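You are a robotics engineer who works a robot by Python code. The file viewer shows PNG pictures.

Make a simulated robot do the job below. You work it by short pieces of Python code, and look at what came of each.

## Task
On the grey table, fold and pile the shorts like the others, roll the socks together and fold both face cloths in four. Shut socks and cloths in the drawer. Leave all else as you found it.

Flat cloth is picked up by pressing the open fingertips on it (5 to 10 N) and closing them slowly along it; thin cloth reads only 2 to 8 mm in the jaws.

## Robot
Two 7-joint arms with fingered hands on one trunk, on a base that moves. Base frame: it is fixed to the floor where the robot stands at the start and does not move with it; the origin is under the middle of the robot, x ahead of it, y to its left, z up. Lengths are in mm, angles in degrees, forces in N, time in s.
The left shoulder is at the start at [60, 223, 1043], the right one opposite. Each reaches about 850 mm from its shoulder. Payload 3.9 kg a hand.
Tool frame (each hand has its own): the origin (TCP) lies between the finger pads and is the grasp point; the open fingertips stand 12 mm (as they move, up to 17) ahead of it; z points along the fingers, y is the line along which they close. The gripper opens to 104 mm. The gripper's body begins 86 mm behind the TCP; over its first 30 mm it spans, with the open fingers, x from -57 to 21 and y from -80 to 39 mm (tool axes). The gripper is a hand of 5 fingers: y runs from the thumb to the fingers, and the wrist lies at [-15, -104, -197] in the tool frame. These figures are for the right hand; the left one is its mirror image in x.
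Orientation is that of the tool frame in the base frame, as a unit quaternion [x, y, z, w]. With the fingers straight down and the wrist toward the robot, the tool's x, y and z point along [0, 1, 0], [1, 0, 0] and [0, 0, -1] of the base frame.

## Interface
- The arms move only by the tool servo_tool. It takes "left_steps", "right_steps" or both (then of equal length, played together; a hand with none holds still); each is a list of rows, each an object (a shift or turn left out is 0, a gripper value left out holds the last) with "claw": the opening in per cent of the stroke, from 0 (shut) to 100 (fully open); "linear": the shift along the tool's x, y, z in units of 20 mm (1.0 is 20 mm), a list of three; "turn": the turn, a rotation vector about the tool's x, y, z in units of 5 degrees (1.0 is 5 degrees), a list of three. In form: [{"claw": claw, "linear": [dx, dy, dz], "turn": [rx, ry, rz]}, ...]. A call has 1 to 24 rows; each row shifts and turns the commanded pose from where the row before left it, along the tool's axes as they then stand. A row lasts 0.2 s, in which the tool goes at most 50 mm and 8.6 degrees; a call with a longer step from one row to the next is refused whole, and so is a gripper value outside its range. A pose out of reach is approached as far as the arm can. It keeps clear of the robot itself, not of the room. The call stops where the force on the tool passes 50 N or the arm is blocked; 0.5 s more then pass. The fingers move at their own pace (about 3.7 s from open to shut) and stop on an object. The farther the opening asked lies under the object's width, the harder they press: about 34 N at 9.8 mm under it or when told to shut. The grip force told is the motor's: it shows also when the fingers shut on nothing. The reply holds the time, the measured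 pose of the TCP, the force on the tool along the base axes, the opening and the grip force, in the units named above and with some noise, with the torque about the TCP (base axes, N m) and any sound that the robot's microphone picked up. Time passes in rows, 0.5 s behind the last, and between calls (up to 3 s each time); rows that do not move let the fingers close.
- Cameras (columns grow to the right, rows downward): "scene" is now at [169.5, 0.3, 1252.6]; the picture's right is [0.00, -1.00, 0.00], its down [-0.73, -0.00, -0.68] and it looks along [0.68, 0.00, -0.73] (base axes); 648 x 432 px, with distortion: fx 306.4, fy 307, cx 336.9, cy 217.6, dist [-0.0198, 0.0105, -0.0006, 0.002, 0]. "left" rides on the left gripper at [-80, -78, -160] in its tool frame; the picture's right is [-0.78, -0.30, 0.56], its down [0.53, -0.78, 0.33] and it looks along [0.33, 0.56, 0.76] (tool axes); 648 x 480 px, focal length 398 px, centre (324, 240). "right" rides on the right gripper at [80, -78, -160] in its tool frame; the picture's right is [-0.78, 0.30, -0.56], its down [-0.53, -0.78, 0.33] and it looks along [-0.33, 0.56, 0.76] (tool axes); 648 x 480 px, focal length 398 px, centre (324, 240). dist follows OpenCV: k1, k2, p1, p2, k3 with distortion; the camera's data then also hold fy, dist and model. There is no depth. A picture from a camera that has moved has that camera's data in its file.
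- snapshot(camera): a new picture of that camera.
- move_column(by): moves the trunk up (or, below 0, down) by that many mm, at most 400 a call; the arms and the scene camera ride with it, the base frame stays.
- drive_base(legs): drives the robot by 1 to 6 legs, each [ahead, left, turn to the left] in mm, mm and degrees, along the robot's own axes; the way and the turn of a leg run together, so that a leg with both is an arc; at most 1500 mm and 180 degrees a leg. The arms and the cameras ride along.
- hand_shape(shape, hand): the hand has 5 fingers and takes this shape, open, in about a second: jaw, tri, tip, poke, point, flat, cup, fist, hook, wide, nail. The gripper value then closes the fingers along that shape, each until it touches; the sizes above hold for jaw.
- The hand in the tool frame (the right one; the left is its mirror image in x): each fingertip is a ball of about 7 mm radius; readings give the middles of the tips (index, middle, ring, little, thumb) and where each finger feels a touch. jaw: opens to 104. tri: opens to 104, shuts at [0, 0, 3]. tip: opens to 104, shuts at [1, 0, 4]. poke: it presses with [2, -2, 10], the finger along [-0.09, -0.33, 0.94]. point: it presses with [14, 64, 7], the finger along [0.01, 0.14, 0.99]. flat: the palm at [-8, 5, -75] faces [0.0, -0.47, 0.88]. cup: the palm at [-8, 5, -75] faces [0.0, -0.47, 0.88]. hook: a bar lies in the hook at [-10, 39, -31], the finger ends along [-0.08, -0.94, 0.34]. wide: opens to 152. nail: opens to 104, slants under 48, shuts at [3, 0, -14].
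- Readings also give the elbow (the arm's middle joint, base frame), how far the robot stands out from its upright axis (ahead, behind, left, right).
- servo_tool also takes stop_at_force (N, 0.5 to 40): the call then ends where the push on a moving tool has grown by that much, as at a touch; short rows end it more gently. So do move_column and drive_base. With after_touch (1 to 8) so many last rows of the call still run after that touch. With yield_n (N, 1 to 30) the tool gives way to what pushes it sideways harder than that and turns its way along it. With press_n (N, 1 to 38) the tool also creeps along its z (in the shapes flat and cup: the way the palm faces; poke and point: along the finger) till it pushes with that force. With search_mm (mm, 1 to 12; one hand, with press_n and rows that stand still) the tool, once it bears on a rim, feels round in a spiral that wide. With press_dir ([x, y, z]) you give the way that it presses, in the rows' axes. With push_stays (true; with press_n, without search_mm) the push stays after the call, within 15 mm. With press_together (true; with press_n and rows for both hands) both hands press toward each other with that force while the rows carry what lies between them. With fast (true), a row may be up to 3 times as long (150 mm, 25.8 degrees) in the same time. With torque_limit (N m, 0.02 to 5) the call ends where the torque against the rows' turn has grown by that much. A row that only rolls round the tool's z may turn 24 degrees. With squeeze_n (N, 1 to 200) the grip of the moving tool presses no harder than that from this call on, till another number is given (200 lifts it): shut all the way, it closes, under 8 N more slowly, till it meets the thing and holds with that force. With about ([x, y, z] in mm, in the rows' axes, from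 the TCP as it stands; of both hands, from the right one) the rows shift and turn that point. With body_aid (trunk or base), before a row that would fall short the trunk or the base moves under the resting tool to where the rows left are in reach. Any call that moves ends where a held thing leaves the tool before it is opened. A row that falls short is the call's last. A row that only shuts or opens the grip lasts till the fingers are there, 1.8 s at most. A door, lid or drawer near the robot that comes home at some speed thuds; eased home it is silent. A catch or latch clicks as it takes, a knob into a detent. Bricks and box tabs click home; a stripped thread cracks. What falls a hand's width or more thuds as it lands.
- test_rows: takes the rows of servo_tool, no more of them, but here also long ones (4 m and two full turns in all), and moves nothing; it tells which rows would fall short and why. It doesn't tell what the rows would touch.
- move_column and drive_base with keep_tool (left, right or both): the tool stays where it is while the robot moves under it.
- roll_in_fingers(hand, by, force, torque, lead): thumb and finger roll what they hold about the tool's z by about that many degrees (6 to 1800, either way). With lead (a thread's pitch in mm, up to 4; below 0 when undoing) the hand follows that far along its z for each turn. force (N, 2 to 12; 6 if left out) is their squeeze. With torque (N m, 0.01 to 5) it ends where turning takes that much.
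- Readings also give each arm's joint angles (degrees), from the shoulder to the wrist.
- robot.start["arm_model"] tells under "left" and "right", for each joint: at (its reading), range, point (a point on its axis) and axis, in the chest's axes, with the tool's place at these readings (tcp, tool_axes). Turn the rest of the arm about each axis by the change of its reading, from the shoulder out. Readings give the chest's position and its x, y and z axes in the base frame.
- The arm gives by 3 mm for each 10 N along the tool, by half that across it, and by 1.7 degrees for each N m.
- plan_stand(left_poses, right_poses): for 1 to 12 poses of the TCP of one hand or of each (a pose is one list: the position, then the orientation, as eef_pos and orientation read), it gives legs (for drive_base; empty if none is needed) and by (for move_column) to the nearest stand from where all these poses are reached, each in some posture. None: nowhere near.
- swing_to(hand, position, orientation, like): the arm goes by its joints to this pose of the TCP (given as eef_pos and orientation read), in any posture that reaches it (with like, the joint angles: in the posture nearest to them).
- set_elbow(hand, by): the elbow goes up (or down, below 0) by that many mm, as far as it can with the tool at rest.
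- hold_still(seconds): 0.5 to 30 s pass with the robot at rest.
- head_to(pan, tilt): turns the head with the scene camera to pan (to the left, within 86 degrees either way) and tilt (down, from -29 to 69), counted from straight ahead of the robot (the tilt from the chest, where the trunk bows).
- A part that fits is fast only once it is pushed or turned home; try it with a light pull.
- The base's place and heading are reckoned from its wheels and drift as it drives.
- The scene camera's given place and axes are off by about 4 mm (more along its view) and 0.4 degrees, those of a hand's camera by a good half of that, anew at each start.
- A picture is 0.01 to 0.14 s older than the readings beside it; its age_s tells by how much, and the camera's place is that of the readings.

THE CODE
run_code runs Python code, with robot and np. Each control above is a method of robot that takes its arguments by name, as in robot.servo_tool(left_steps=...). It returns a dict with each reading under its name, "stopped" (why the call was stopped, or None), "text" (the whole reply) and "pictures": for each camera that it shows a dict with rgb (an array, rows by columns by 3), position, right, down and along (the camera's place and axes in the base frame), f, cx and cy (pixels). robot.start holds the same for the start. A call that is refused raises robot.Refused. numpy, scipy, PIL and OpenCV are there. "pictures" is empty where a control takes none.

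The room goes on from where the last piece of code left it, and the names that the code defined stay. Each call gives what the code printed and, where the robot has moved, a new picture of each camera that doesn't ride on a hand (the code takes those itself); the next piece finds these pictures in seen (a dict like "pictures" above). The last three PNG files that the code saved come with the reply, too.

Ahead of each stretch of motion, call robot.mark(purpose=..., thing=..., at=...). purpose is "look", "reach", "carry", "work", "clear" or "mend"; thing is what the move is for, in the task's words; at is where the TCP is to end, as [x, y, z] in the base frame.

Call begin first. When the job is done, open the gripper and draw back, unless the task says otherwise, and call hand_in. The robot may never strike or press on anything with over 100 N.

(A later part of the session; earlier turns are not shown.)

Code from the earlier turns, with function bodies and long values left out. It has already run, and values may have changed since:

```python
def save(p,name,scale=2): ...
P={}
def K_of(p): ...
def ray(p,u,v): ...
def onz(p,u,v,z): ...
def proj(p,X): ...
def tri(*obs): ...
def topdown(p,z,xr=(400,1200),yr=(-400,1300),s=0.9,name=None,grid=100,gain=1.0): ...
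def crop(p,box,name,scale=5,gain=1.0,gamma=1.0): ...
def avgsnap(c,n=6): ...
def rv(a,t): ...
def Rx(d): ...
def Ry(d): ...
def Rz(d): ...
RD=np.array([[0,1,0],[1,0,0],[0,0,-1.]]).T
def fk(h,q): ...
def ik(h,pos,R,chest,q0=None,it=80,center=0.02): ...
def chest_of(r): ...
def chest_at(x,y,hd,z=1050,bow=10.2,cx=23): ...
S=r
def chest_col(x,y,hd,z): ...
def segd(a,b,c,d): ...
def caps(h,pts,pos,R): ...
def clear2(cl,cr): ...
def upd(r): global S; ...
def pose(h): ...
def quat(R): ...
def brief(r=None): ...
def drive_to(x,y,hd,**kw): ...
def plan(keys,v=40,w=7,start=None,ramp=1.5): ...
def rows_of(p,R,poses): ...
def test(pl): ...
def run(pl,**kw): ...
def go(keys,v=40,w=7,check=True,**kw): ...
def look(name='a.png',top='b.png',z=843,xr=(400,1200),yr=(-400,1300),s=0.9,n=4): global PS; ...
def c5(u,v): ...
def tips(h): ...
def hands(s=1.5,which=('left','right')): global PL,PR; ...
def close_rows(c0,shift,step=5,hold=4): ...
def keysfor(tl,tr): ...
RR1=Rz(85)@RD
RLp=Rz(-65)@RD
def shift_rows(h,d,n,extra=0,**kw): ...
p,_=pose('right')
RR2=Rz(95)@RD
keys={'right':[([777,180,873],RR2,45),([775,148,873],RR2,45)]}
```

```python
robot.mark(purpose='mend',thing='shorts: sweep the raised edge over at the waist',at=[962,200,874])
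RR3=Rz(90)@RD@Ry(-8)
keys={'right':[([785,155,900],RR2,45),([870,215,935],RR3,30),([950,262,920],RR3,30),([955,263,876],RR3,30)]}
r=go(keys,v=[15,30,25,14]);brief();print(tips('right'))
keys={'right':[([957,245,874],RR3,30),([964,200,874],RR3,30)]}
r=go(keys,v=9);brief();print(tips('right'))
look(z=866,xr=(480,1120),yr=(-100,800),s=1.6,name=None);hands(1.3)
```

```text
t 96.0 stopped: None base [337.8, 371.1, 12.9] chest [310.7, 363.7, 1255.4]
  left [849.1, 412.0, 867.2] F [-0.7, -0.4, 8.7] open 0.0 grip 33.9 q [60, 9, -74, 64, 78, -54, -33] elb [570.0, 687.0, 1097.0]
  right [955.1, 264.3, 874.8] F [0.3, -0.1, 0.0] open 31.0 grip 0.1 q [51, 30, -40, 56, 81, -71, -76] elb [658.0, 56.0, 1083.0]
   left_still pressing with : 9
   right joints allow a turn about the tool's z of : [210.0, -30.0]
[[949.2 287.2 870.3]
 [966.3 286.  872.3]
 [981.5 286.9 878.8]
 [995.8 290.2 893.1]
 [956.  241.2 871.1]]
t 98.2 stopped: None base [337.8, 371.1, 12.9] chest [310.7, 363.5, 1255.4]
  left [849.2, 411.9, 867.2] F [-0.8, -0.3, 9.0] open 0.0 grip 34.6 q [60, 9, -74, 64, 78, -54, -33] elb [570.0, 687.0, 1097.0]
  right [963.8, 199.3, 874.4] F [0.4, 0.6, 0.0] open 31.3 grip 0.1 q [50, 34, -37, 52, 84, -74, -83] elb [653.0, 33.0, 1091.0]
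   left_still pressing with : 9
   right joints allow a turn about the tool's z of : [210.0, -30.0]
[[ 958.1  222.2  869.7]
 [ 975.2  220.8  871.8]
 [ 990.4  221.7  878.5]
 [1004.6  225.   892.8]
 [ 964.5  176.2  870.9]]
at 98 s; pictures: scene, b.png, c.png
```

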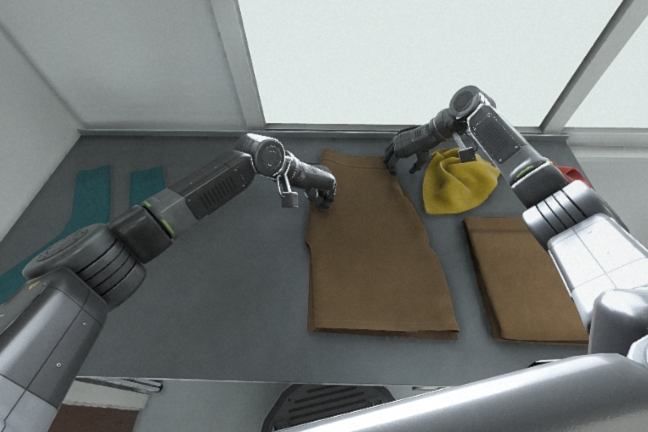

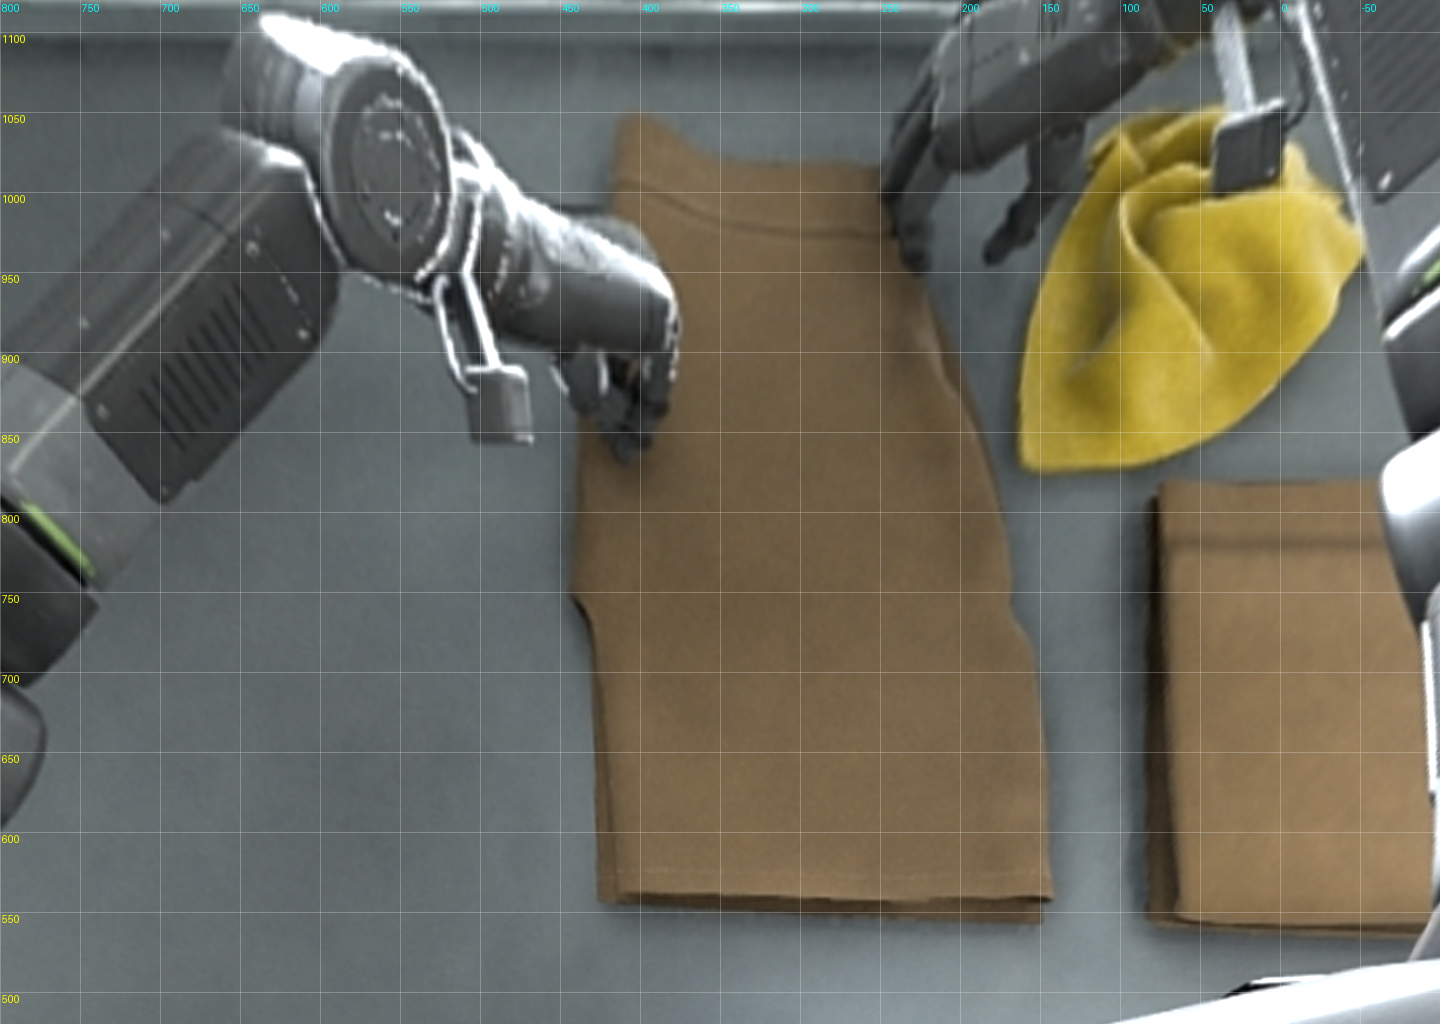

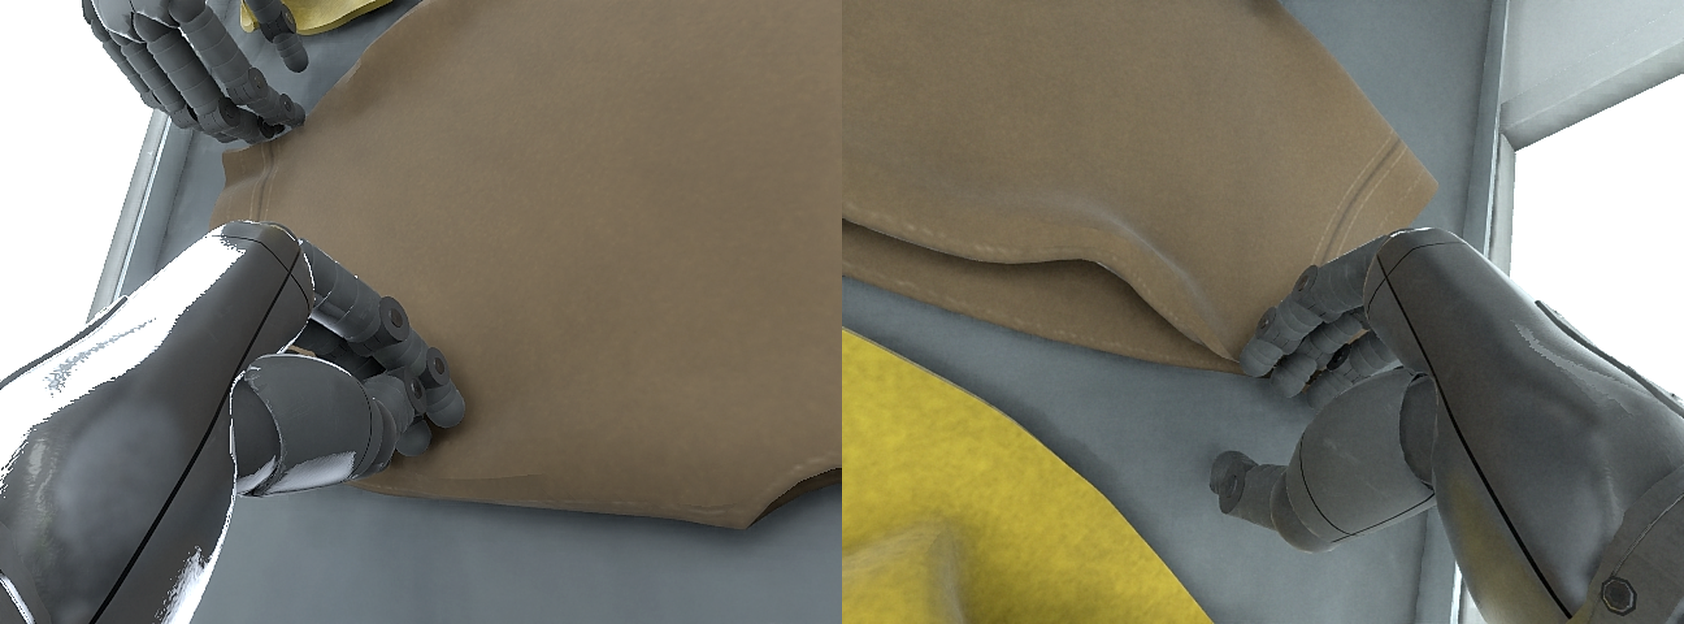

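```python
robot.mark(purpose='reach',thing='shorts, at the middle of their length',at=[768,402,885])
GL=Rz(-8)@Rx(-7)@RD@Rx(-1.5); GR=Rz(10)@Rx(7)@RD@Rx(-1.5)
pL,_=pose('left');pR,_=pose('right')
keys={'left':[(pL+[0,0,30],RLp,0),([805,420,945],Rz(-40)@RD,100),([770,404,925],GL,100),([768,402,888],GL,100)],
      'right':[(pR+[0,-4,30],RR3,30),([860,195,955],Rz(50)@RD,100),([775,199,925],GR,100),([768,199,888],GR,100)]}
r=go(keys,v=[15,25,25,12],w=6);brief();print(tips('left'),tips('right'))
look(z=862,xr=(480,1120),yr=(-300,600),s=1.6,name=None);hands(1.3)
```

```text
t 103.7 stopped: None base [337.8, 371.1, 12.9] chest [309.9, 363.1, 1255.2]
  left [767.1, 403.0, 884.1] F [0.1, -0.1, 0.2] open 101.9 grip 0.0 q [48, 17, -75, 102, 22, -72, 61] elb [517.0, 720.0, 1047.0]
  right [768.1, 199.4, 888.5] F [0.2, 0.2, 0.1] open 99.0 grip 0.0 q [6, 58, -28, 126, 26, -64, 55] elb [490.0, -102.0, 1075.0]
   left joints allow a turn about the tool's z of : [200.0, -70.0]
   right joints allow a turn about the tool's z of : [60.0, -230.0]
[[824.3 389.8 883.2]
 [827.5 405.7 880.1]
 [830.2 422.  881.4]
 [827.  440.1 898.3]
 [707.2 410.6 881.3]] [[823.7 215.7 887.6]
 [827.5 199.4 884.4]
 [832.5 183.5 886.7]
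 [832.2 164.9 903.5]
 [709.6 189.9 884.8]]
at 104 s; pictures: scene, b.png, c.png
```

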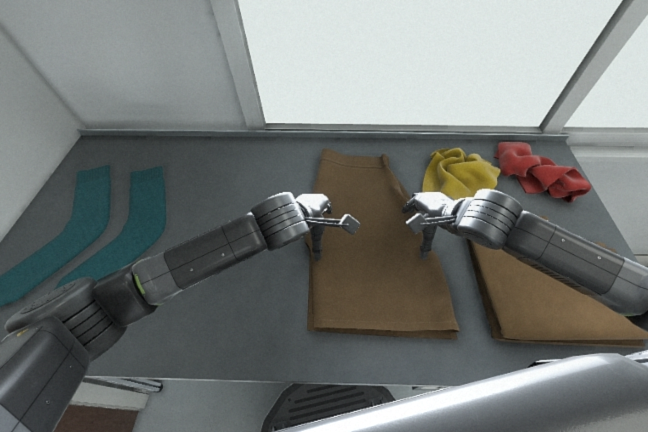

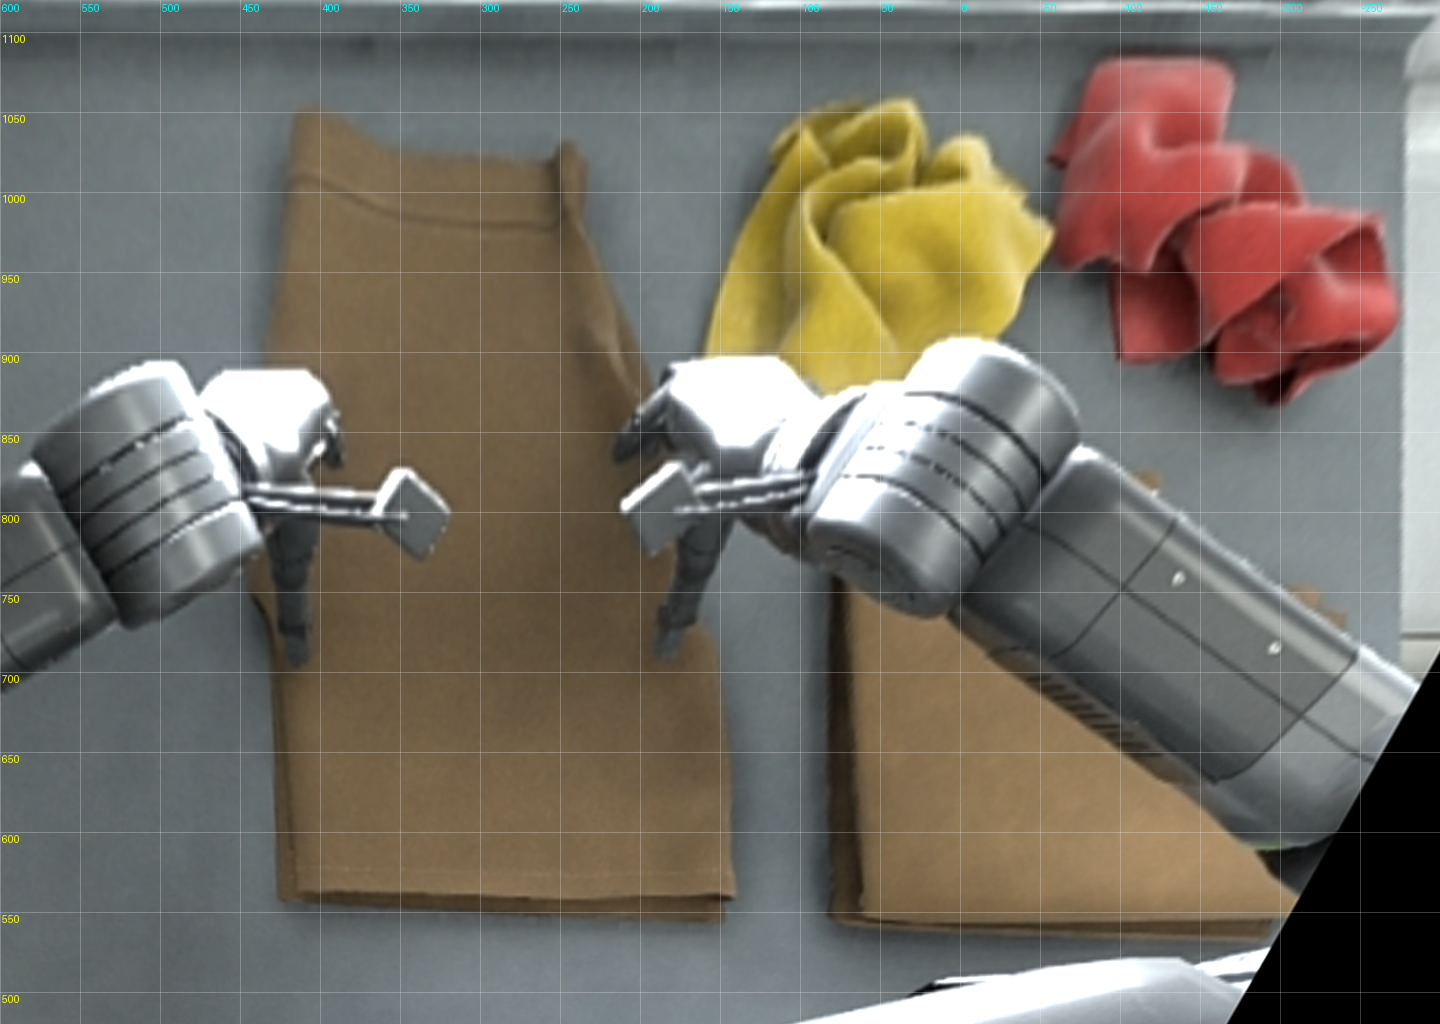

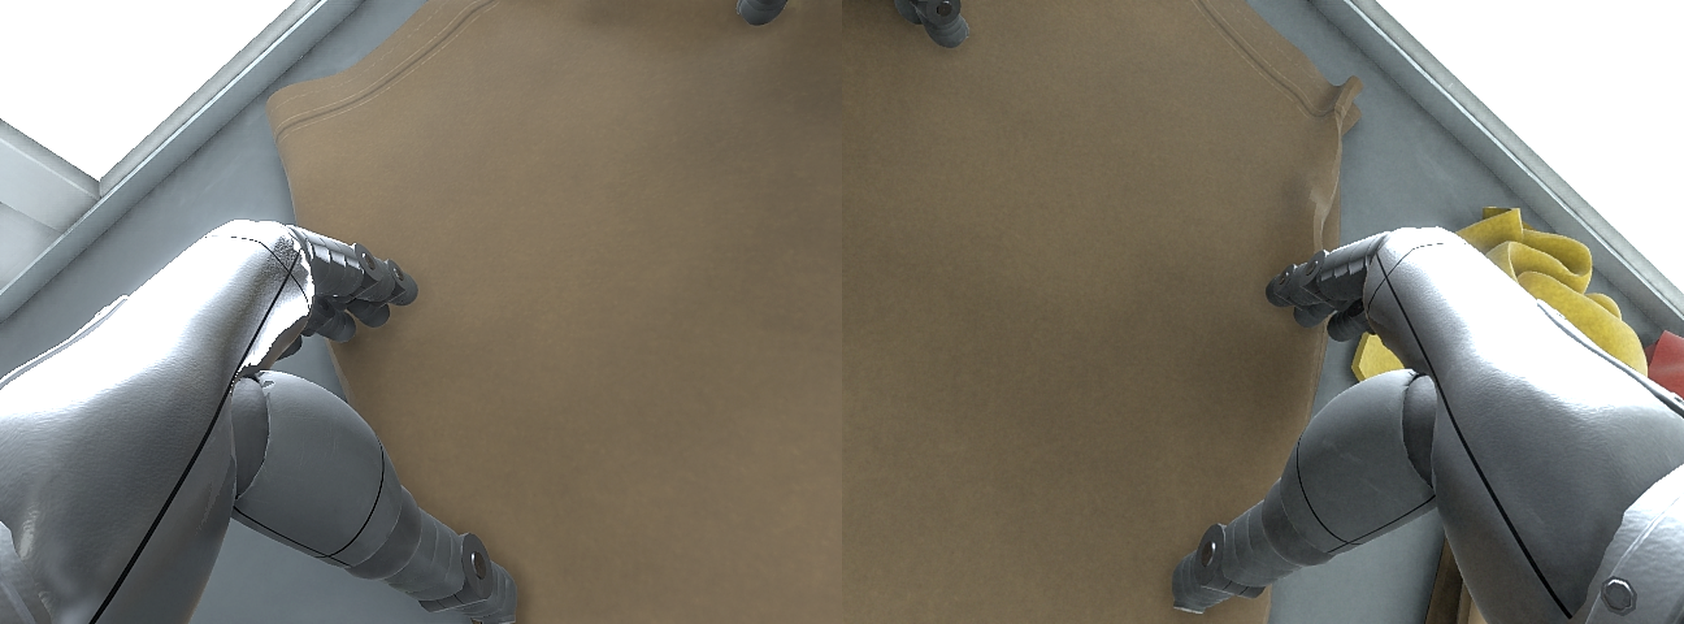

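```python
robot.mark(purpose='reach',thing='shorts, at the middle of their length',at=[769,398,869])
r=upd(robot.servo_tool(left_steps=shift_rows('left',[2,-6,-9],2,6,claw=100),right_steps=shift_rows('right',[1,5,-13],2,6,claw=100),press_n=9));brief()
def share(h):
    p,R=pose(h);F=np.array(S[h+'_force']);M=np.array(S[h+'_moment'])*1000
    c=np.cross(F,M)/F.dot(F);return (R.T@c).round(0)
print(share('left'),share('right'),tips('left'),tips('right'))
```

```text
t 105.9 stopped: None base [337.8, 371.1, 12.9] chest [307.8, 363.4, 1255.2]
  left [769.4, 395.8, 868.4] F [-0.8, 2.4, 8.6] open 96.5 grip 0.1 q [47, 16, -76, 99, 20, -70, 61] elb [516.0, 711.0, 1040.0]
  right [769.5, 205.4, 869.6] F [-0.2, -2.8, 9.3] open 99.0 grip 0.1 q [5, 55, -30, 124, 22, -62, 54] elb [487.0, -92.9, 1062.0]
   left_mean force : [-0.36, 1.97, 7.96]
   right_mean force : [0.45, -2.17, 8.73]
   left joints allow a turn about the tool's z of : [160.0, -80.0]
   right joints allow a turn about the tool's z of : [90.0, -220.0]
[4. 0. 1.] [-3.  1.  1.] [[826.6 382.6 867.9]
 [829.8 398.5 864.8]
 [832.4 415.3 867.2]
 [830.2 432.2 882.9]
 [709.6 403.2 865.7]] [[825.1 221.8 869.4]
 [828.9 205.4 866.3]
 [833.9 189.6 868.6]
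 [833.4 170.9 885.4]
 [710.4 195.4 866.9]]
at 106 s; pictures: scene
```

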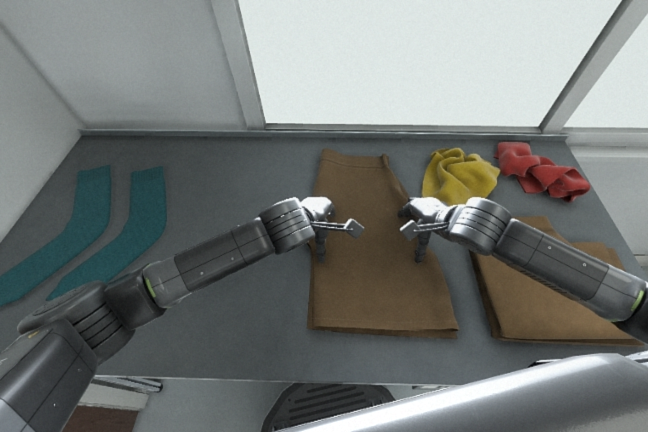

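```python
def pinch_rows(c0,shift=0,pitch=-2,step=5,hold=3,c1=0):
    n=int(np.ceil((c0-c1)/step));m=max(1,n-2)
    return [{'claw':max(c1,c0-step*(i+1)),'linear':[0,shift/m/20 if i<m else 0,0],'turn':[pitch/5/m*2*(i+0.5)/m if i<m else 0,0,0]} for i in range(n)]+[{'claw':c1} for i in range(hold)]
robot.mark(purpose='work',thing='shorts: pinch up the cross fold',at=[769,396,869])
r=upd(robot.servo_tool(left_steps=pinch_rows(98),right_steps=pinch_rows(98),press_n=9));brief()
print(tips('left'),tips('right'))
look(z=862,top=None);hands(1.3)
```

```text
t 117.0 stopped: None base [337.8, 371.1, 12.9] chest [308.2, 363.6, 1255.2]
  left [770.4, 394.8, 869.1] F [1.8, -0.5, 8.9] open 9.7 grip 34.1 q [46, 16, -76, 100, 17, -69, 62] elb [511.0, 713.0, 1036.0]
  right [770.1, 207.0, 870.6] F [1.0, 1.5, 10.2] open 8.6 grip 33.9 q [3, 55, -29, 124, 20, -60, 56] elb [481.0, -94.0, 1060.0]
   left_mean force : [1.15, -2.11, 9.03]
   right_mean force : [1.8, 2.26, 10.2]
   left joints allow a turn about the tool's z of : [200.0, -80.0]
   right joints allow a turn about the tool's z of : [70.0, -230.0]
[[782.6 385.  866.4]
 [784.8 402.6 865.3]
 [783.  420.9 866.9]
 [785.7 437.3 876.6]
 [765.2 391.4 869.6]] [[783.2 216.  869.2]
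 [782.9 199.3 867.4]
 [780.4 180.9 868.5]
 [784.3 164.9 878.1]
 [764.4 210.5 870. ]]
at 117 s; pictures: scene, a.png, c.png
```

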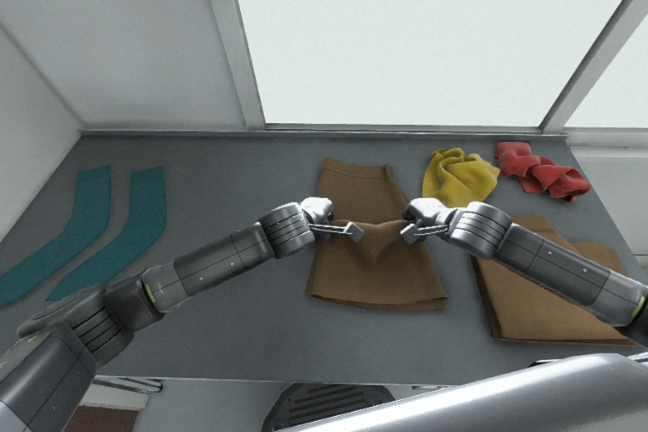

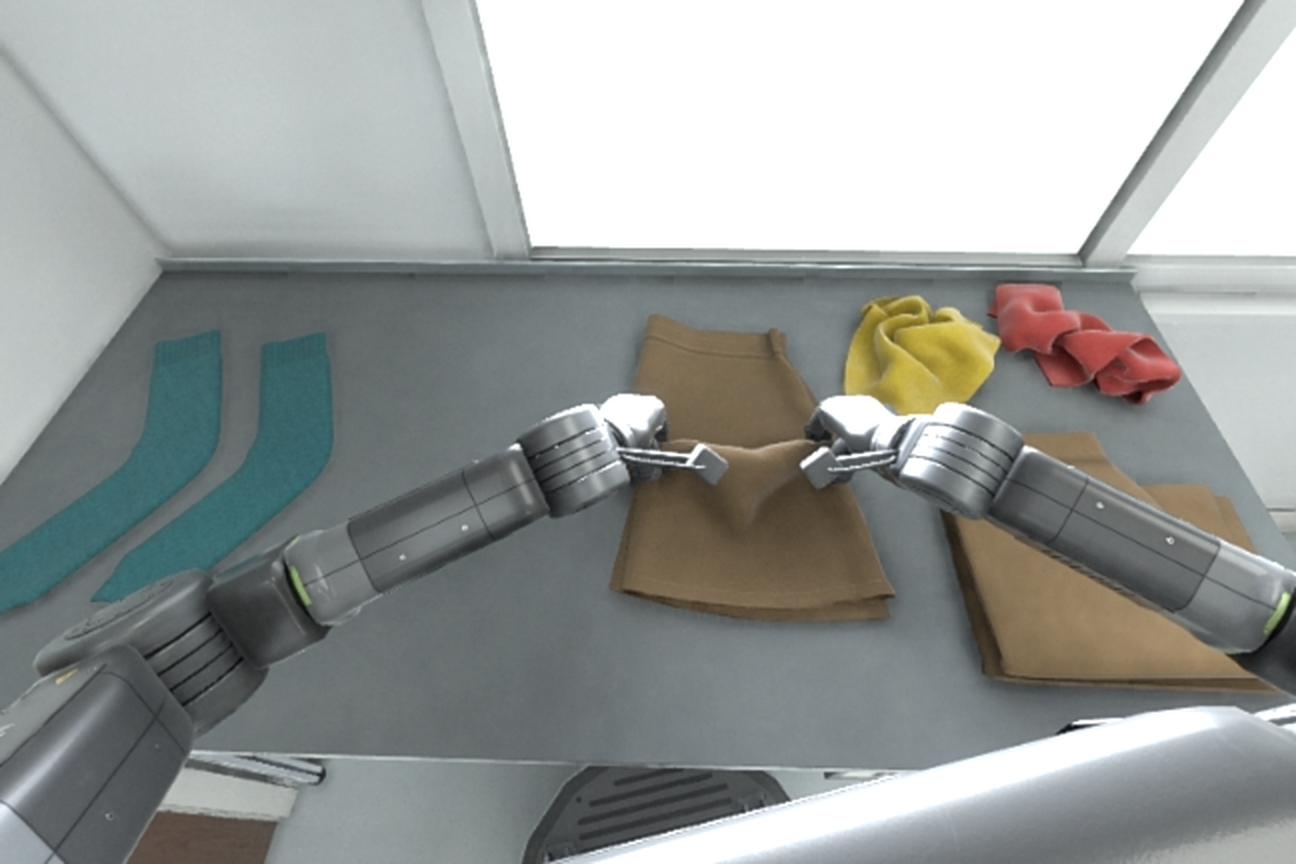

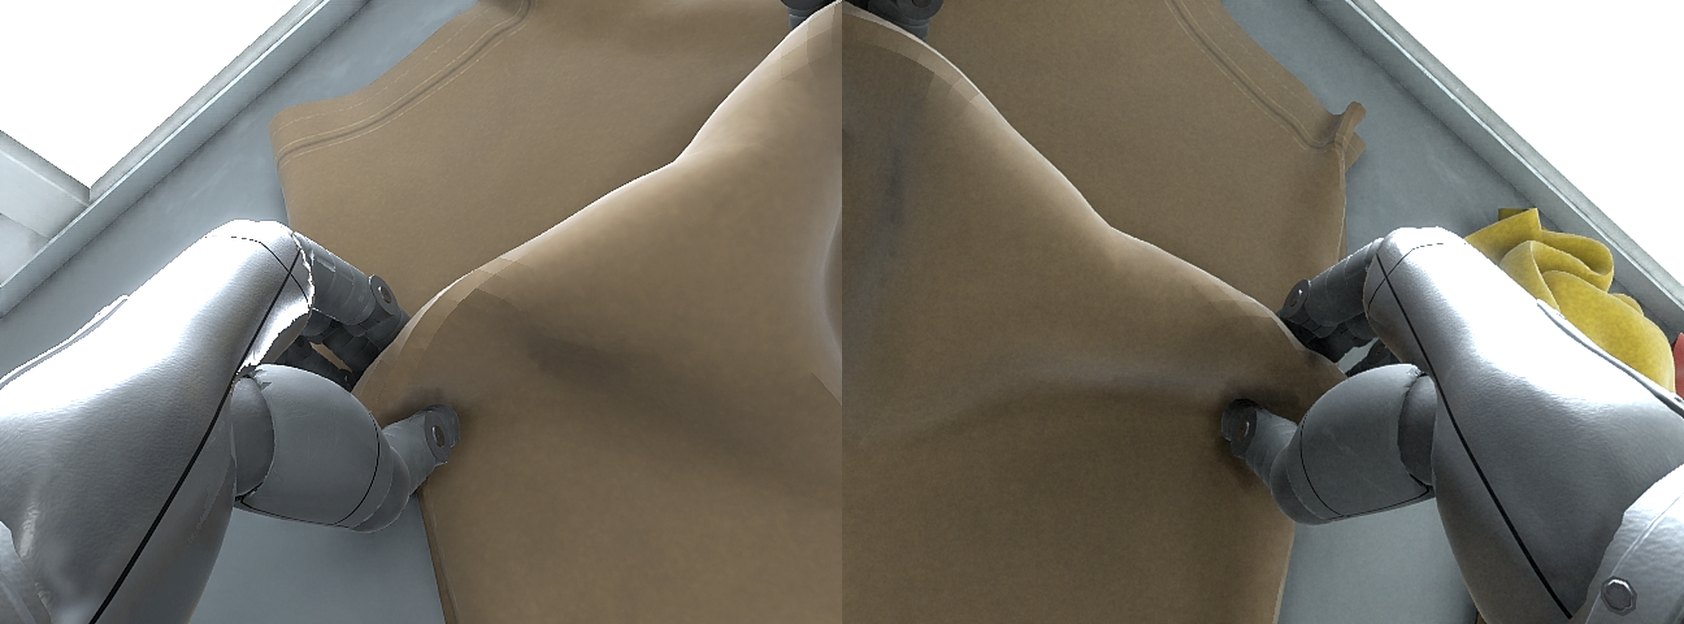

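```python
robot.mark(purpose='carry',thing='shorts: lift by the cross fold',at=[772,402,1000])
HL=Rz(-1)@Rx(-5)@RD; HR=Rz(1)@Rx(5)@RD
keys={'left':[([771,398,905],Rz(-5)@Rx(-6)@RD@Rx(-2)),([772,402,1000],HL)],'right':[([771,204,905],Rz(6)@Rx(6)@RD@Rx(-2)),([772,200,1000],HR)]}
r=go(keys,v=18);brief()
look(z=862,top=None);hands(1.3)
```

```text
t 119.3 stopped: None base [337.8, 371.1, 12.9] chest [310.5, 363.1, 1254.9]
  left [772.1, 400.1, 994.2] F [-0.1, -5.2, -1.0] open 7.2 grip 34.3 q [57, 12, -67, 108, 29, -93, 64] elb [559.0, 698.0, 1084.0]
  right [772.4, 200.3, 993.7] F [0.3, 5.2, -1.4] open 0.0 grip 34.0 q [21, 55, -23, 135, 36, -92, 60] elb [538.0, -82.0, 1078.0]
   left joints allow a turn about the tool's z of : [210.0, -110.0]
   right joints allow a turn about the tool's z of : [90.0, -240.0]
at 119 s; pictures: scene, a.png, c.png
```

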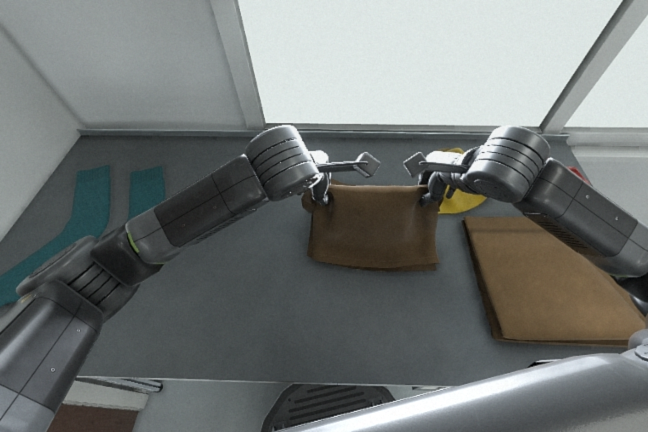

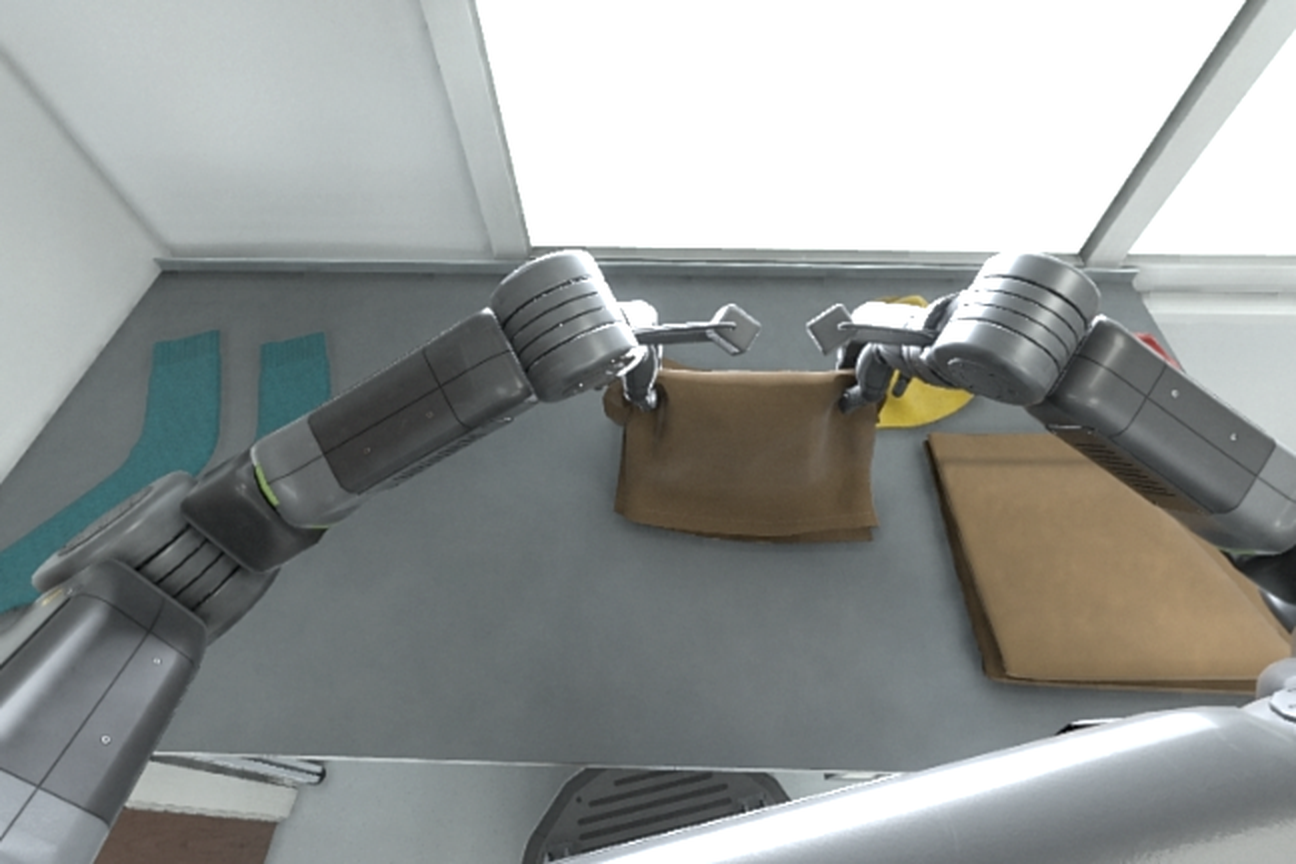

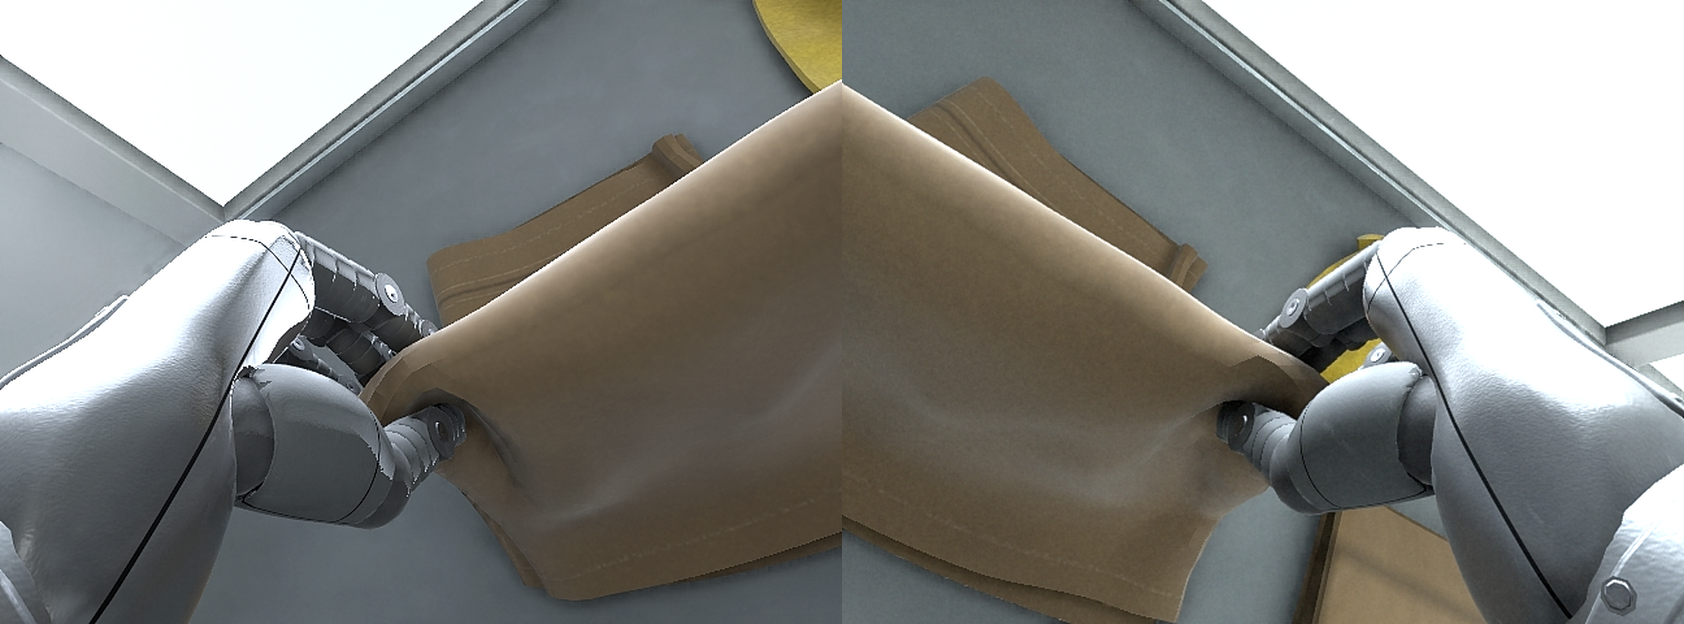

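```python
robot.mark(purpose='carry',thing='shorts: to the pile',at=[850,398,1135])
T20=Ry(-20)
keys={'left':[([778,398,1070],Ry(-10)@HL),([850,398,1135],T20@HL)],'right':[([778,202,1070],Ry(-10)@HR),([850,202,1135],T20@HR)]}
r=go(keys,v=25);brief()
for bx,by,hd in ((170,7,12.9),(140,7,12.9),(140,-20,0)):
    c=chest_col(bx,by,hd,1254)
    for x,z,t in ((810,1110,20),(575,925,50),(575,925,60)):
        ql,el,ptl=ik('left',[x,34,z],Ry(-t)@HL,c,S['left_joint angles']);qr,er,ptr=ik('right',[x,-162,z],Ry(-t)@HR,c,S['right_joint angles'])
        print(bx,by,hd,x,t,round(el),round(er),ql.round(),qr.round(),ptl[3].round(),ptr[3].round(),ptl[5].round())
look(z=862,top=None);hands(1.3)
```

```text
t 121.7 stopped: None base [337.8, 371.1, 12.9] chest [311.1, 362.9, 1256.1]
  left [851.4, 399.4, 1134.3] F [-0.1, -1.9, -0.3] open 6.8 grip 34.2 q [70, 9, -63, 104, 23, -89, 61] elb [594.0, 690.0, 1151.0]
  right [851.0, 201.2, 1135.0] F [0.5, 2.0, -1.3] open 0.0 grip 33.7 q [40, 52, -22, 133, 31, -94, 54] elb [596.0, -59.0, 1108.0]
   left joints allow a turn about the tool's z of : [210.0, -40.0]
   right joints allow a turn about the tool's z of : [30.0, -240.0]
170 7 12.9 810 20 0 0 [ 75.   0. -66.  71.  26. -66.  54.] [ 48.  46. -30. 105.  29. -77.  44.] [ 447.  282. 1179.] [ 465. -389. 1111.] [ 646.   68. 1258.]
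170 7 12.9 575 50 0 0 [ 32.  21. -88. 110. -55. -71.  91.] [-26.  43. -27. 128. -72. -52.  99.] [271. 358. 987.] [ 190. -441. 1027.] [359.  68. 971.]
170 7 12.9 575 60 0 0 [ 29.  20. -89. 103. -70. -70. 100.] [-28.  38. -26. 121. -93. -51. 113.] [259. 352. 979.] [ 170. -423. 1014.] [354.  68. 933.]
140 7 12.9 810 20 0 0 [ 77.  -3. -66.  60.  28. -60.  50.] [ 51.  43. -31.  98.  29. -74.  41.] [ 422.  262. 1191.] [ 447. -374. 1114.] [ 646.   68. 1258.]
140 7 12.9 575 50 0 0 [ 33.  19. -86. 105. -52. -67.  92.] [-22.  42. -25. 126. -67. -48.  96.] [253. 351. 991.] [ 173. -431. 1015.] [359.  68. 971.]
140 7 12.9 575 60 0 0 [ 31.  18. -87.  99. -69. -66. 101.] [-24.  36. -24. 119. -90. -46. 112.] [241. 345. 981.] [ 152. -411. 1001.] [354.  68. 933.]
140 -20 0 810 20 0 0 [ 72.  18. -60.  79.  26. -69.  53.] [ 62.  24. -43.  84.  26. -70.  38.] [ 457.  286. 1165.] [ 430. -362. 1125.] [ 646.   68. 1258.]
140 -20 0 575 50 0 0 [ 30.  33. -83. 114. -54. -76.  96.] [ -5.  33. -39. 119. -60. -42.  84.] [ 297.  363. 1007.] [ 145. -411.  972.] [359.  68. 971.]
140 -20 0 575 60 0 0 [ 28.  31. -85. 108. -69. -76. 103.] [-10.  27. -34. 113. -88. -36. 104.] [288. 356. 998.] [ 118. -384.  960.] [354.  68. 933.]
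at 125 s; pictures: scene, a.png, c.png
```

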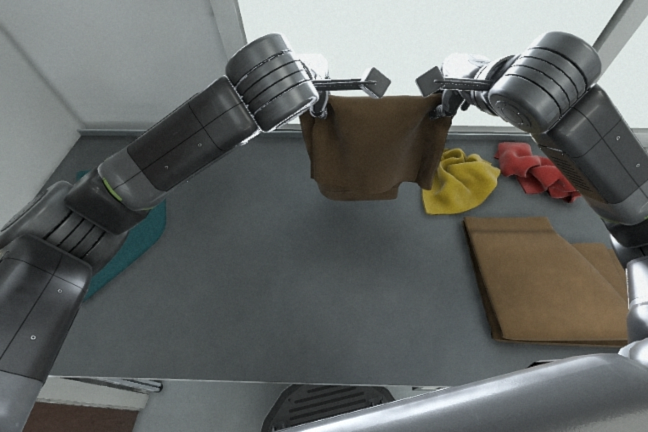

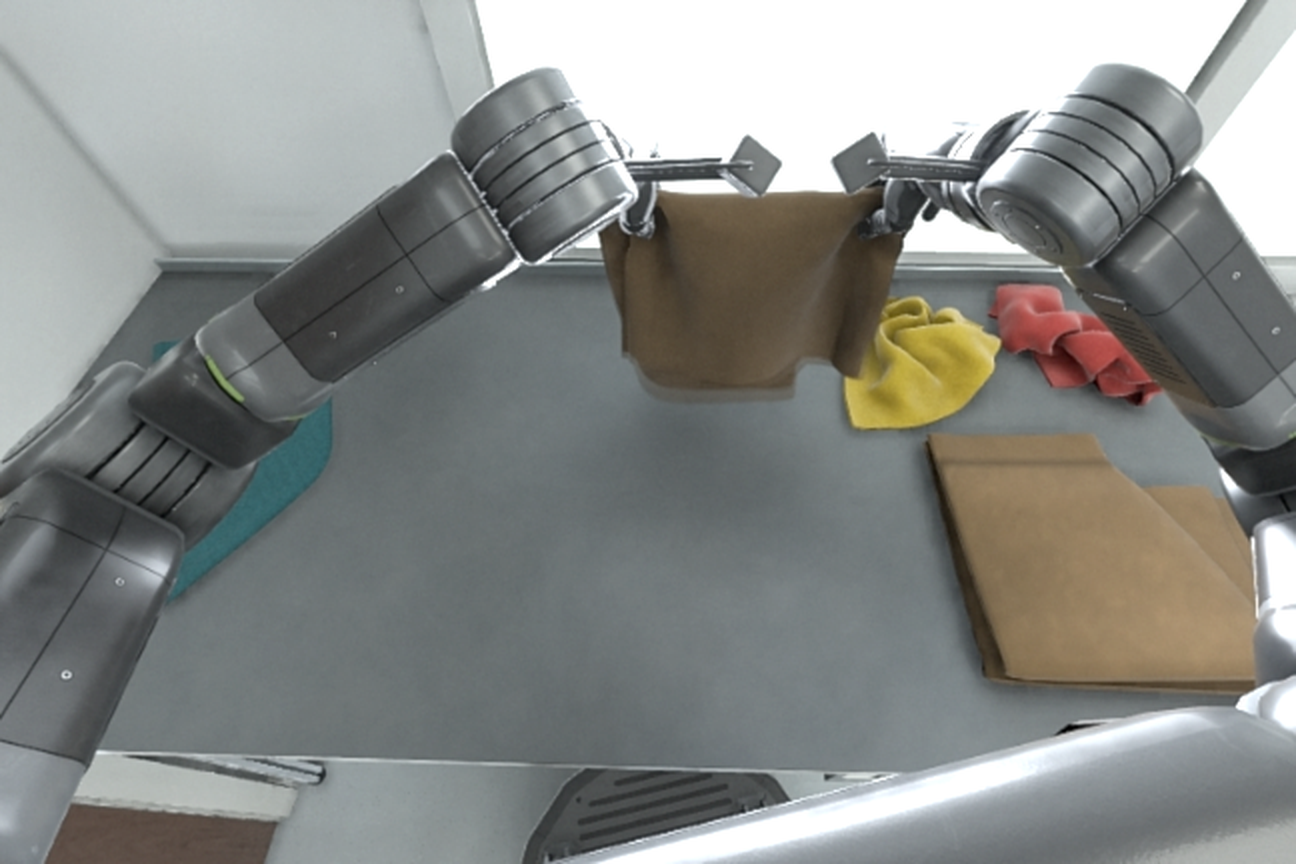

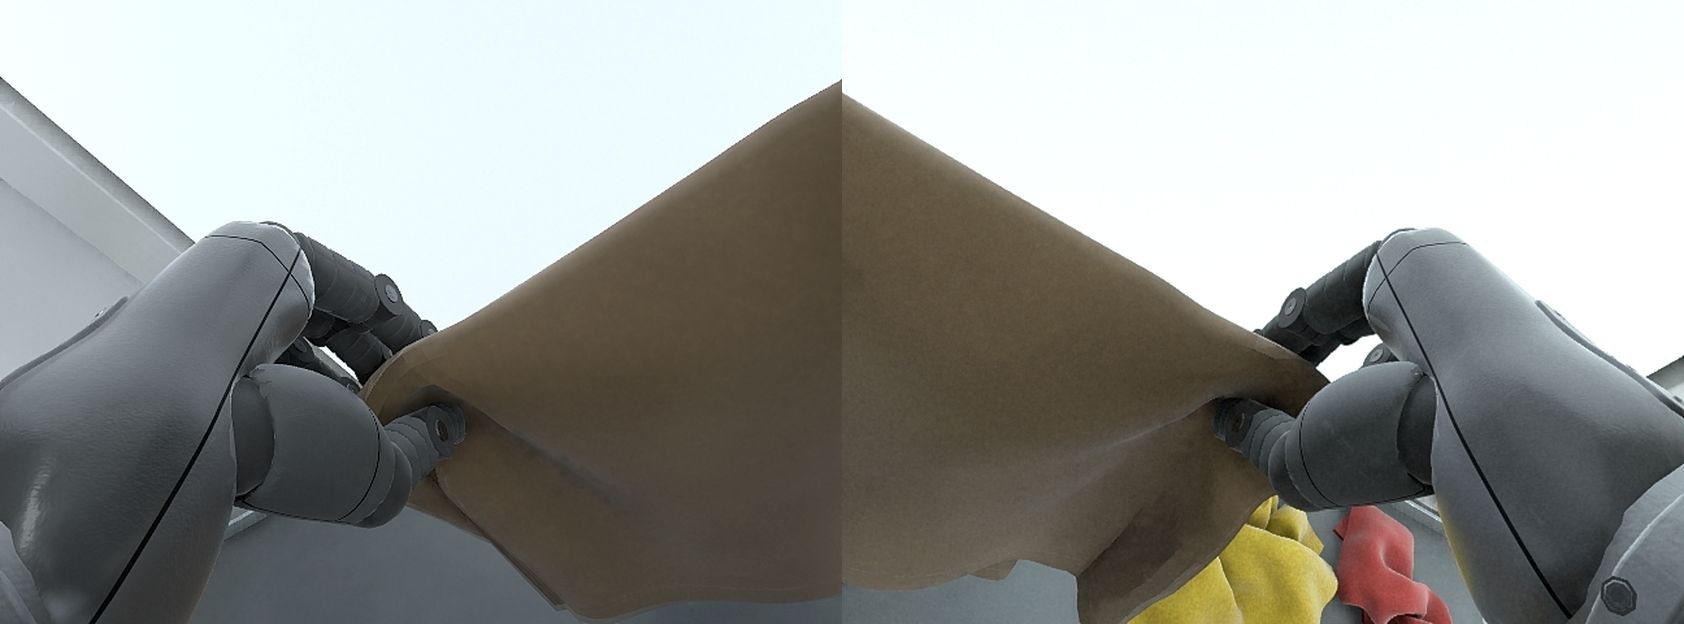

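```python
def onx(p,u,v,x):
    o,d=ray(p,u,v); return o+d*(x-o[0])/d[0]
print('bottom',onx(PS,720/2,397/2,860).round(),onx(PS,720/2,370/2,850).round(),'left/right top',onx(PS,600/2,235/2,850).round(),onx(PS,905/2,235/2,850).round())
P['s2']=PS
print('pile waist L',tri((PS,930/2,434/2),(P['scene'],611/2,257/2),(P['hi'],815/2,346/2)))
print('pile waist R',tri((PS,1093/2,433/2),(P['scene'],779/2,257/2),(P['hi'],950/2,371/2)))
print('pile hem R',tri((PS,1210/2,486/2),(P['hi'],1026/2,426/2)))
print('pile near L',tri((PS,1005/2,679/2),(P['scene'],598/2,422/2),(P['hi'],781/2,479/2)))
robot.mark(purpose='carry',thing='shorts: to the pile',at=[680,35,1135])
r=drive_to(168,15,12.9);brief()
look(z=890,xr=(450,1120),yr=(-400,500),s=1.6);
```

```text
bottom [860. 317. 880.] [850. 321. 941.] left/right top [ 850.  436. 1118.] [ 850.  172. 1119.]
pile waist L (array([814.2,  73.8, 867.6]), [2.5, 2.2, 4.3])
pile waist R (array([ 822. , -122.5,  865. ]), [0.3, 2.0, 1.9])
pile hem R (array([ 749.9, -224.8,  862.7]), [2.1, 2.1])
pile near L (array([543.5,  65.1, 868.8]), [1.3, 1.7, 2.6])
t 127.9 stopped: None base [164.5, -1.9, 13.2] chest [136.4, -8.0, 1256.1]
  left [676.4, 32.4, 1133.9] F [-0.5, -2.9, -0.1] open 4.3 grip 34.1 q [70, 9, -63, 104, 23, -89, 61] elb [417.0, 322.0, 1151.0]
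  right [677.6, -165.4, 1135.0] F [0.2, 2.5, -1.5] open 0.0 grip 34.6 q [40, 52, -22, 133, 31, -94, 54] elb [425.0, -426.0, 1108.0]
at 130 s; pictures: scene, a.png, b.png
```

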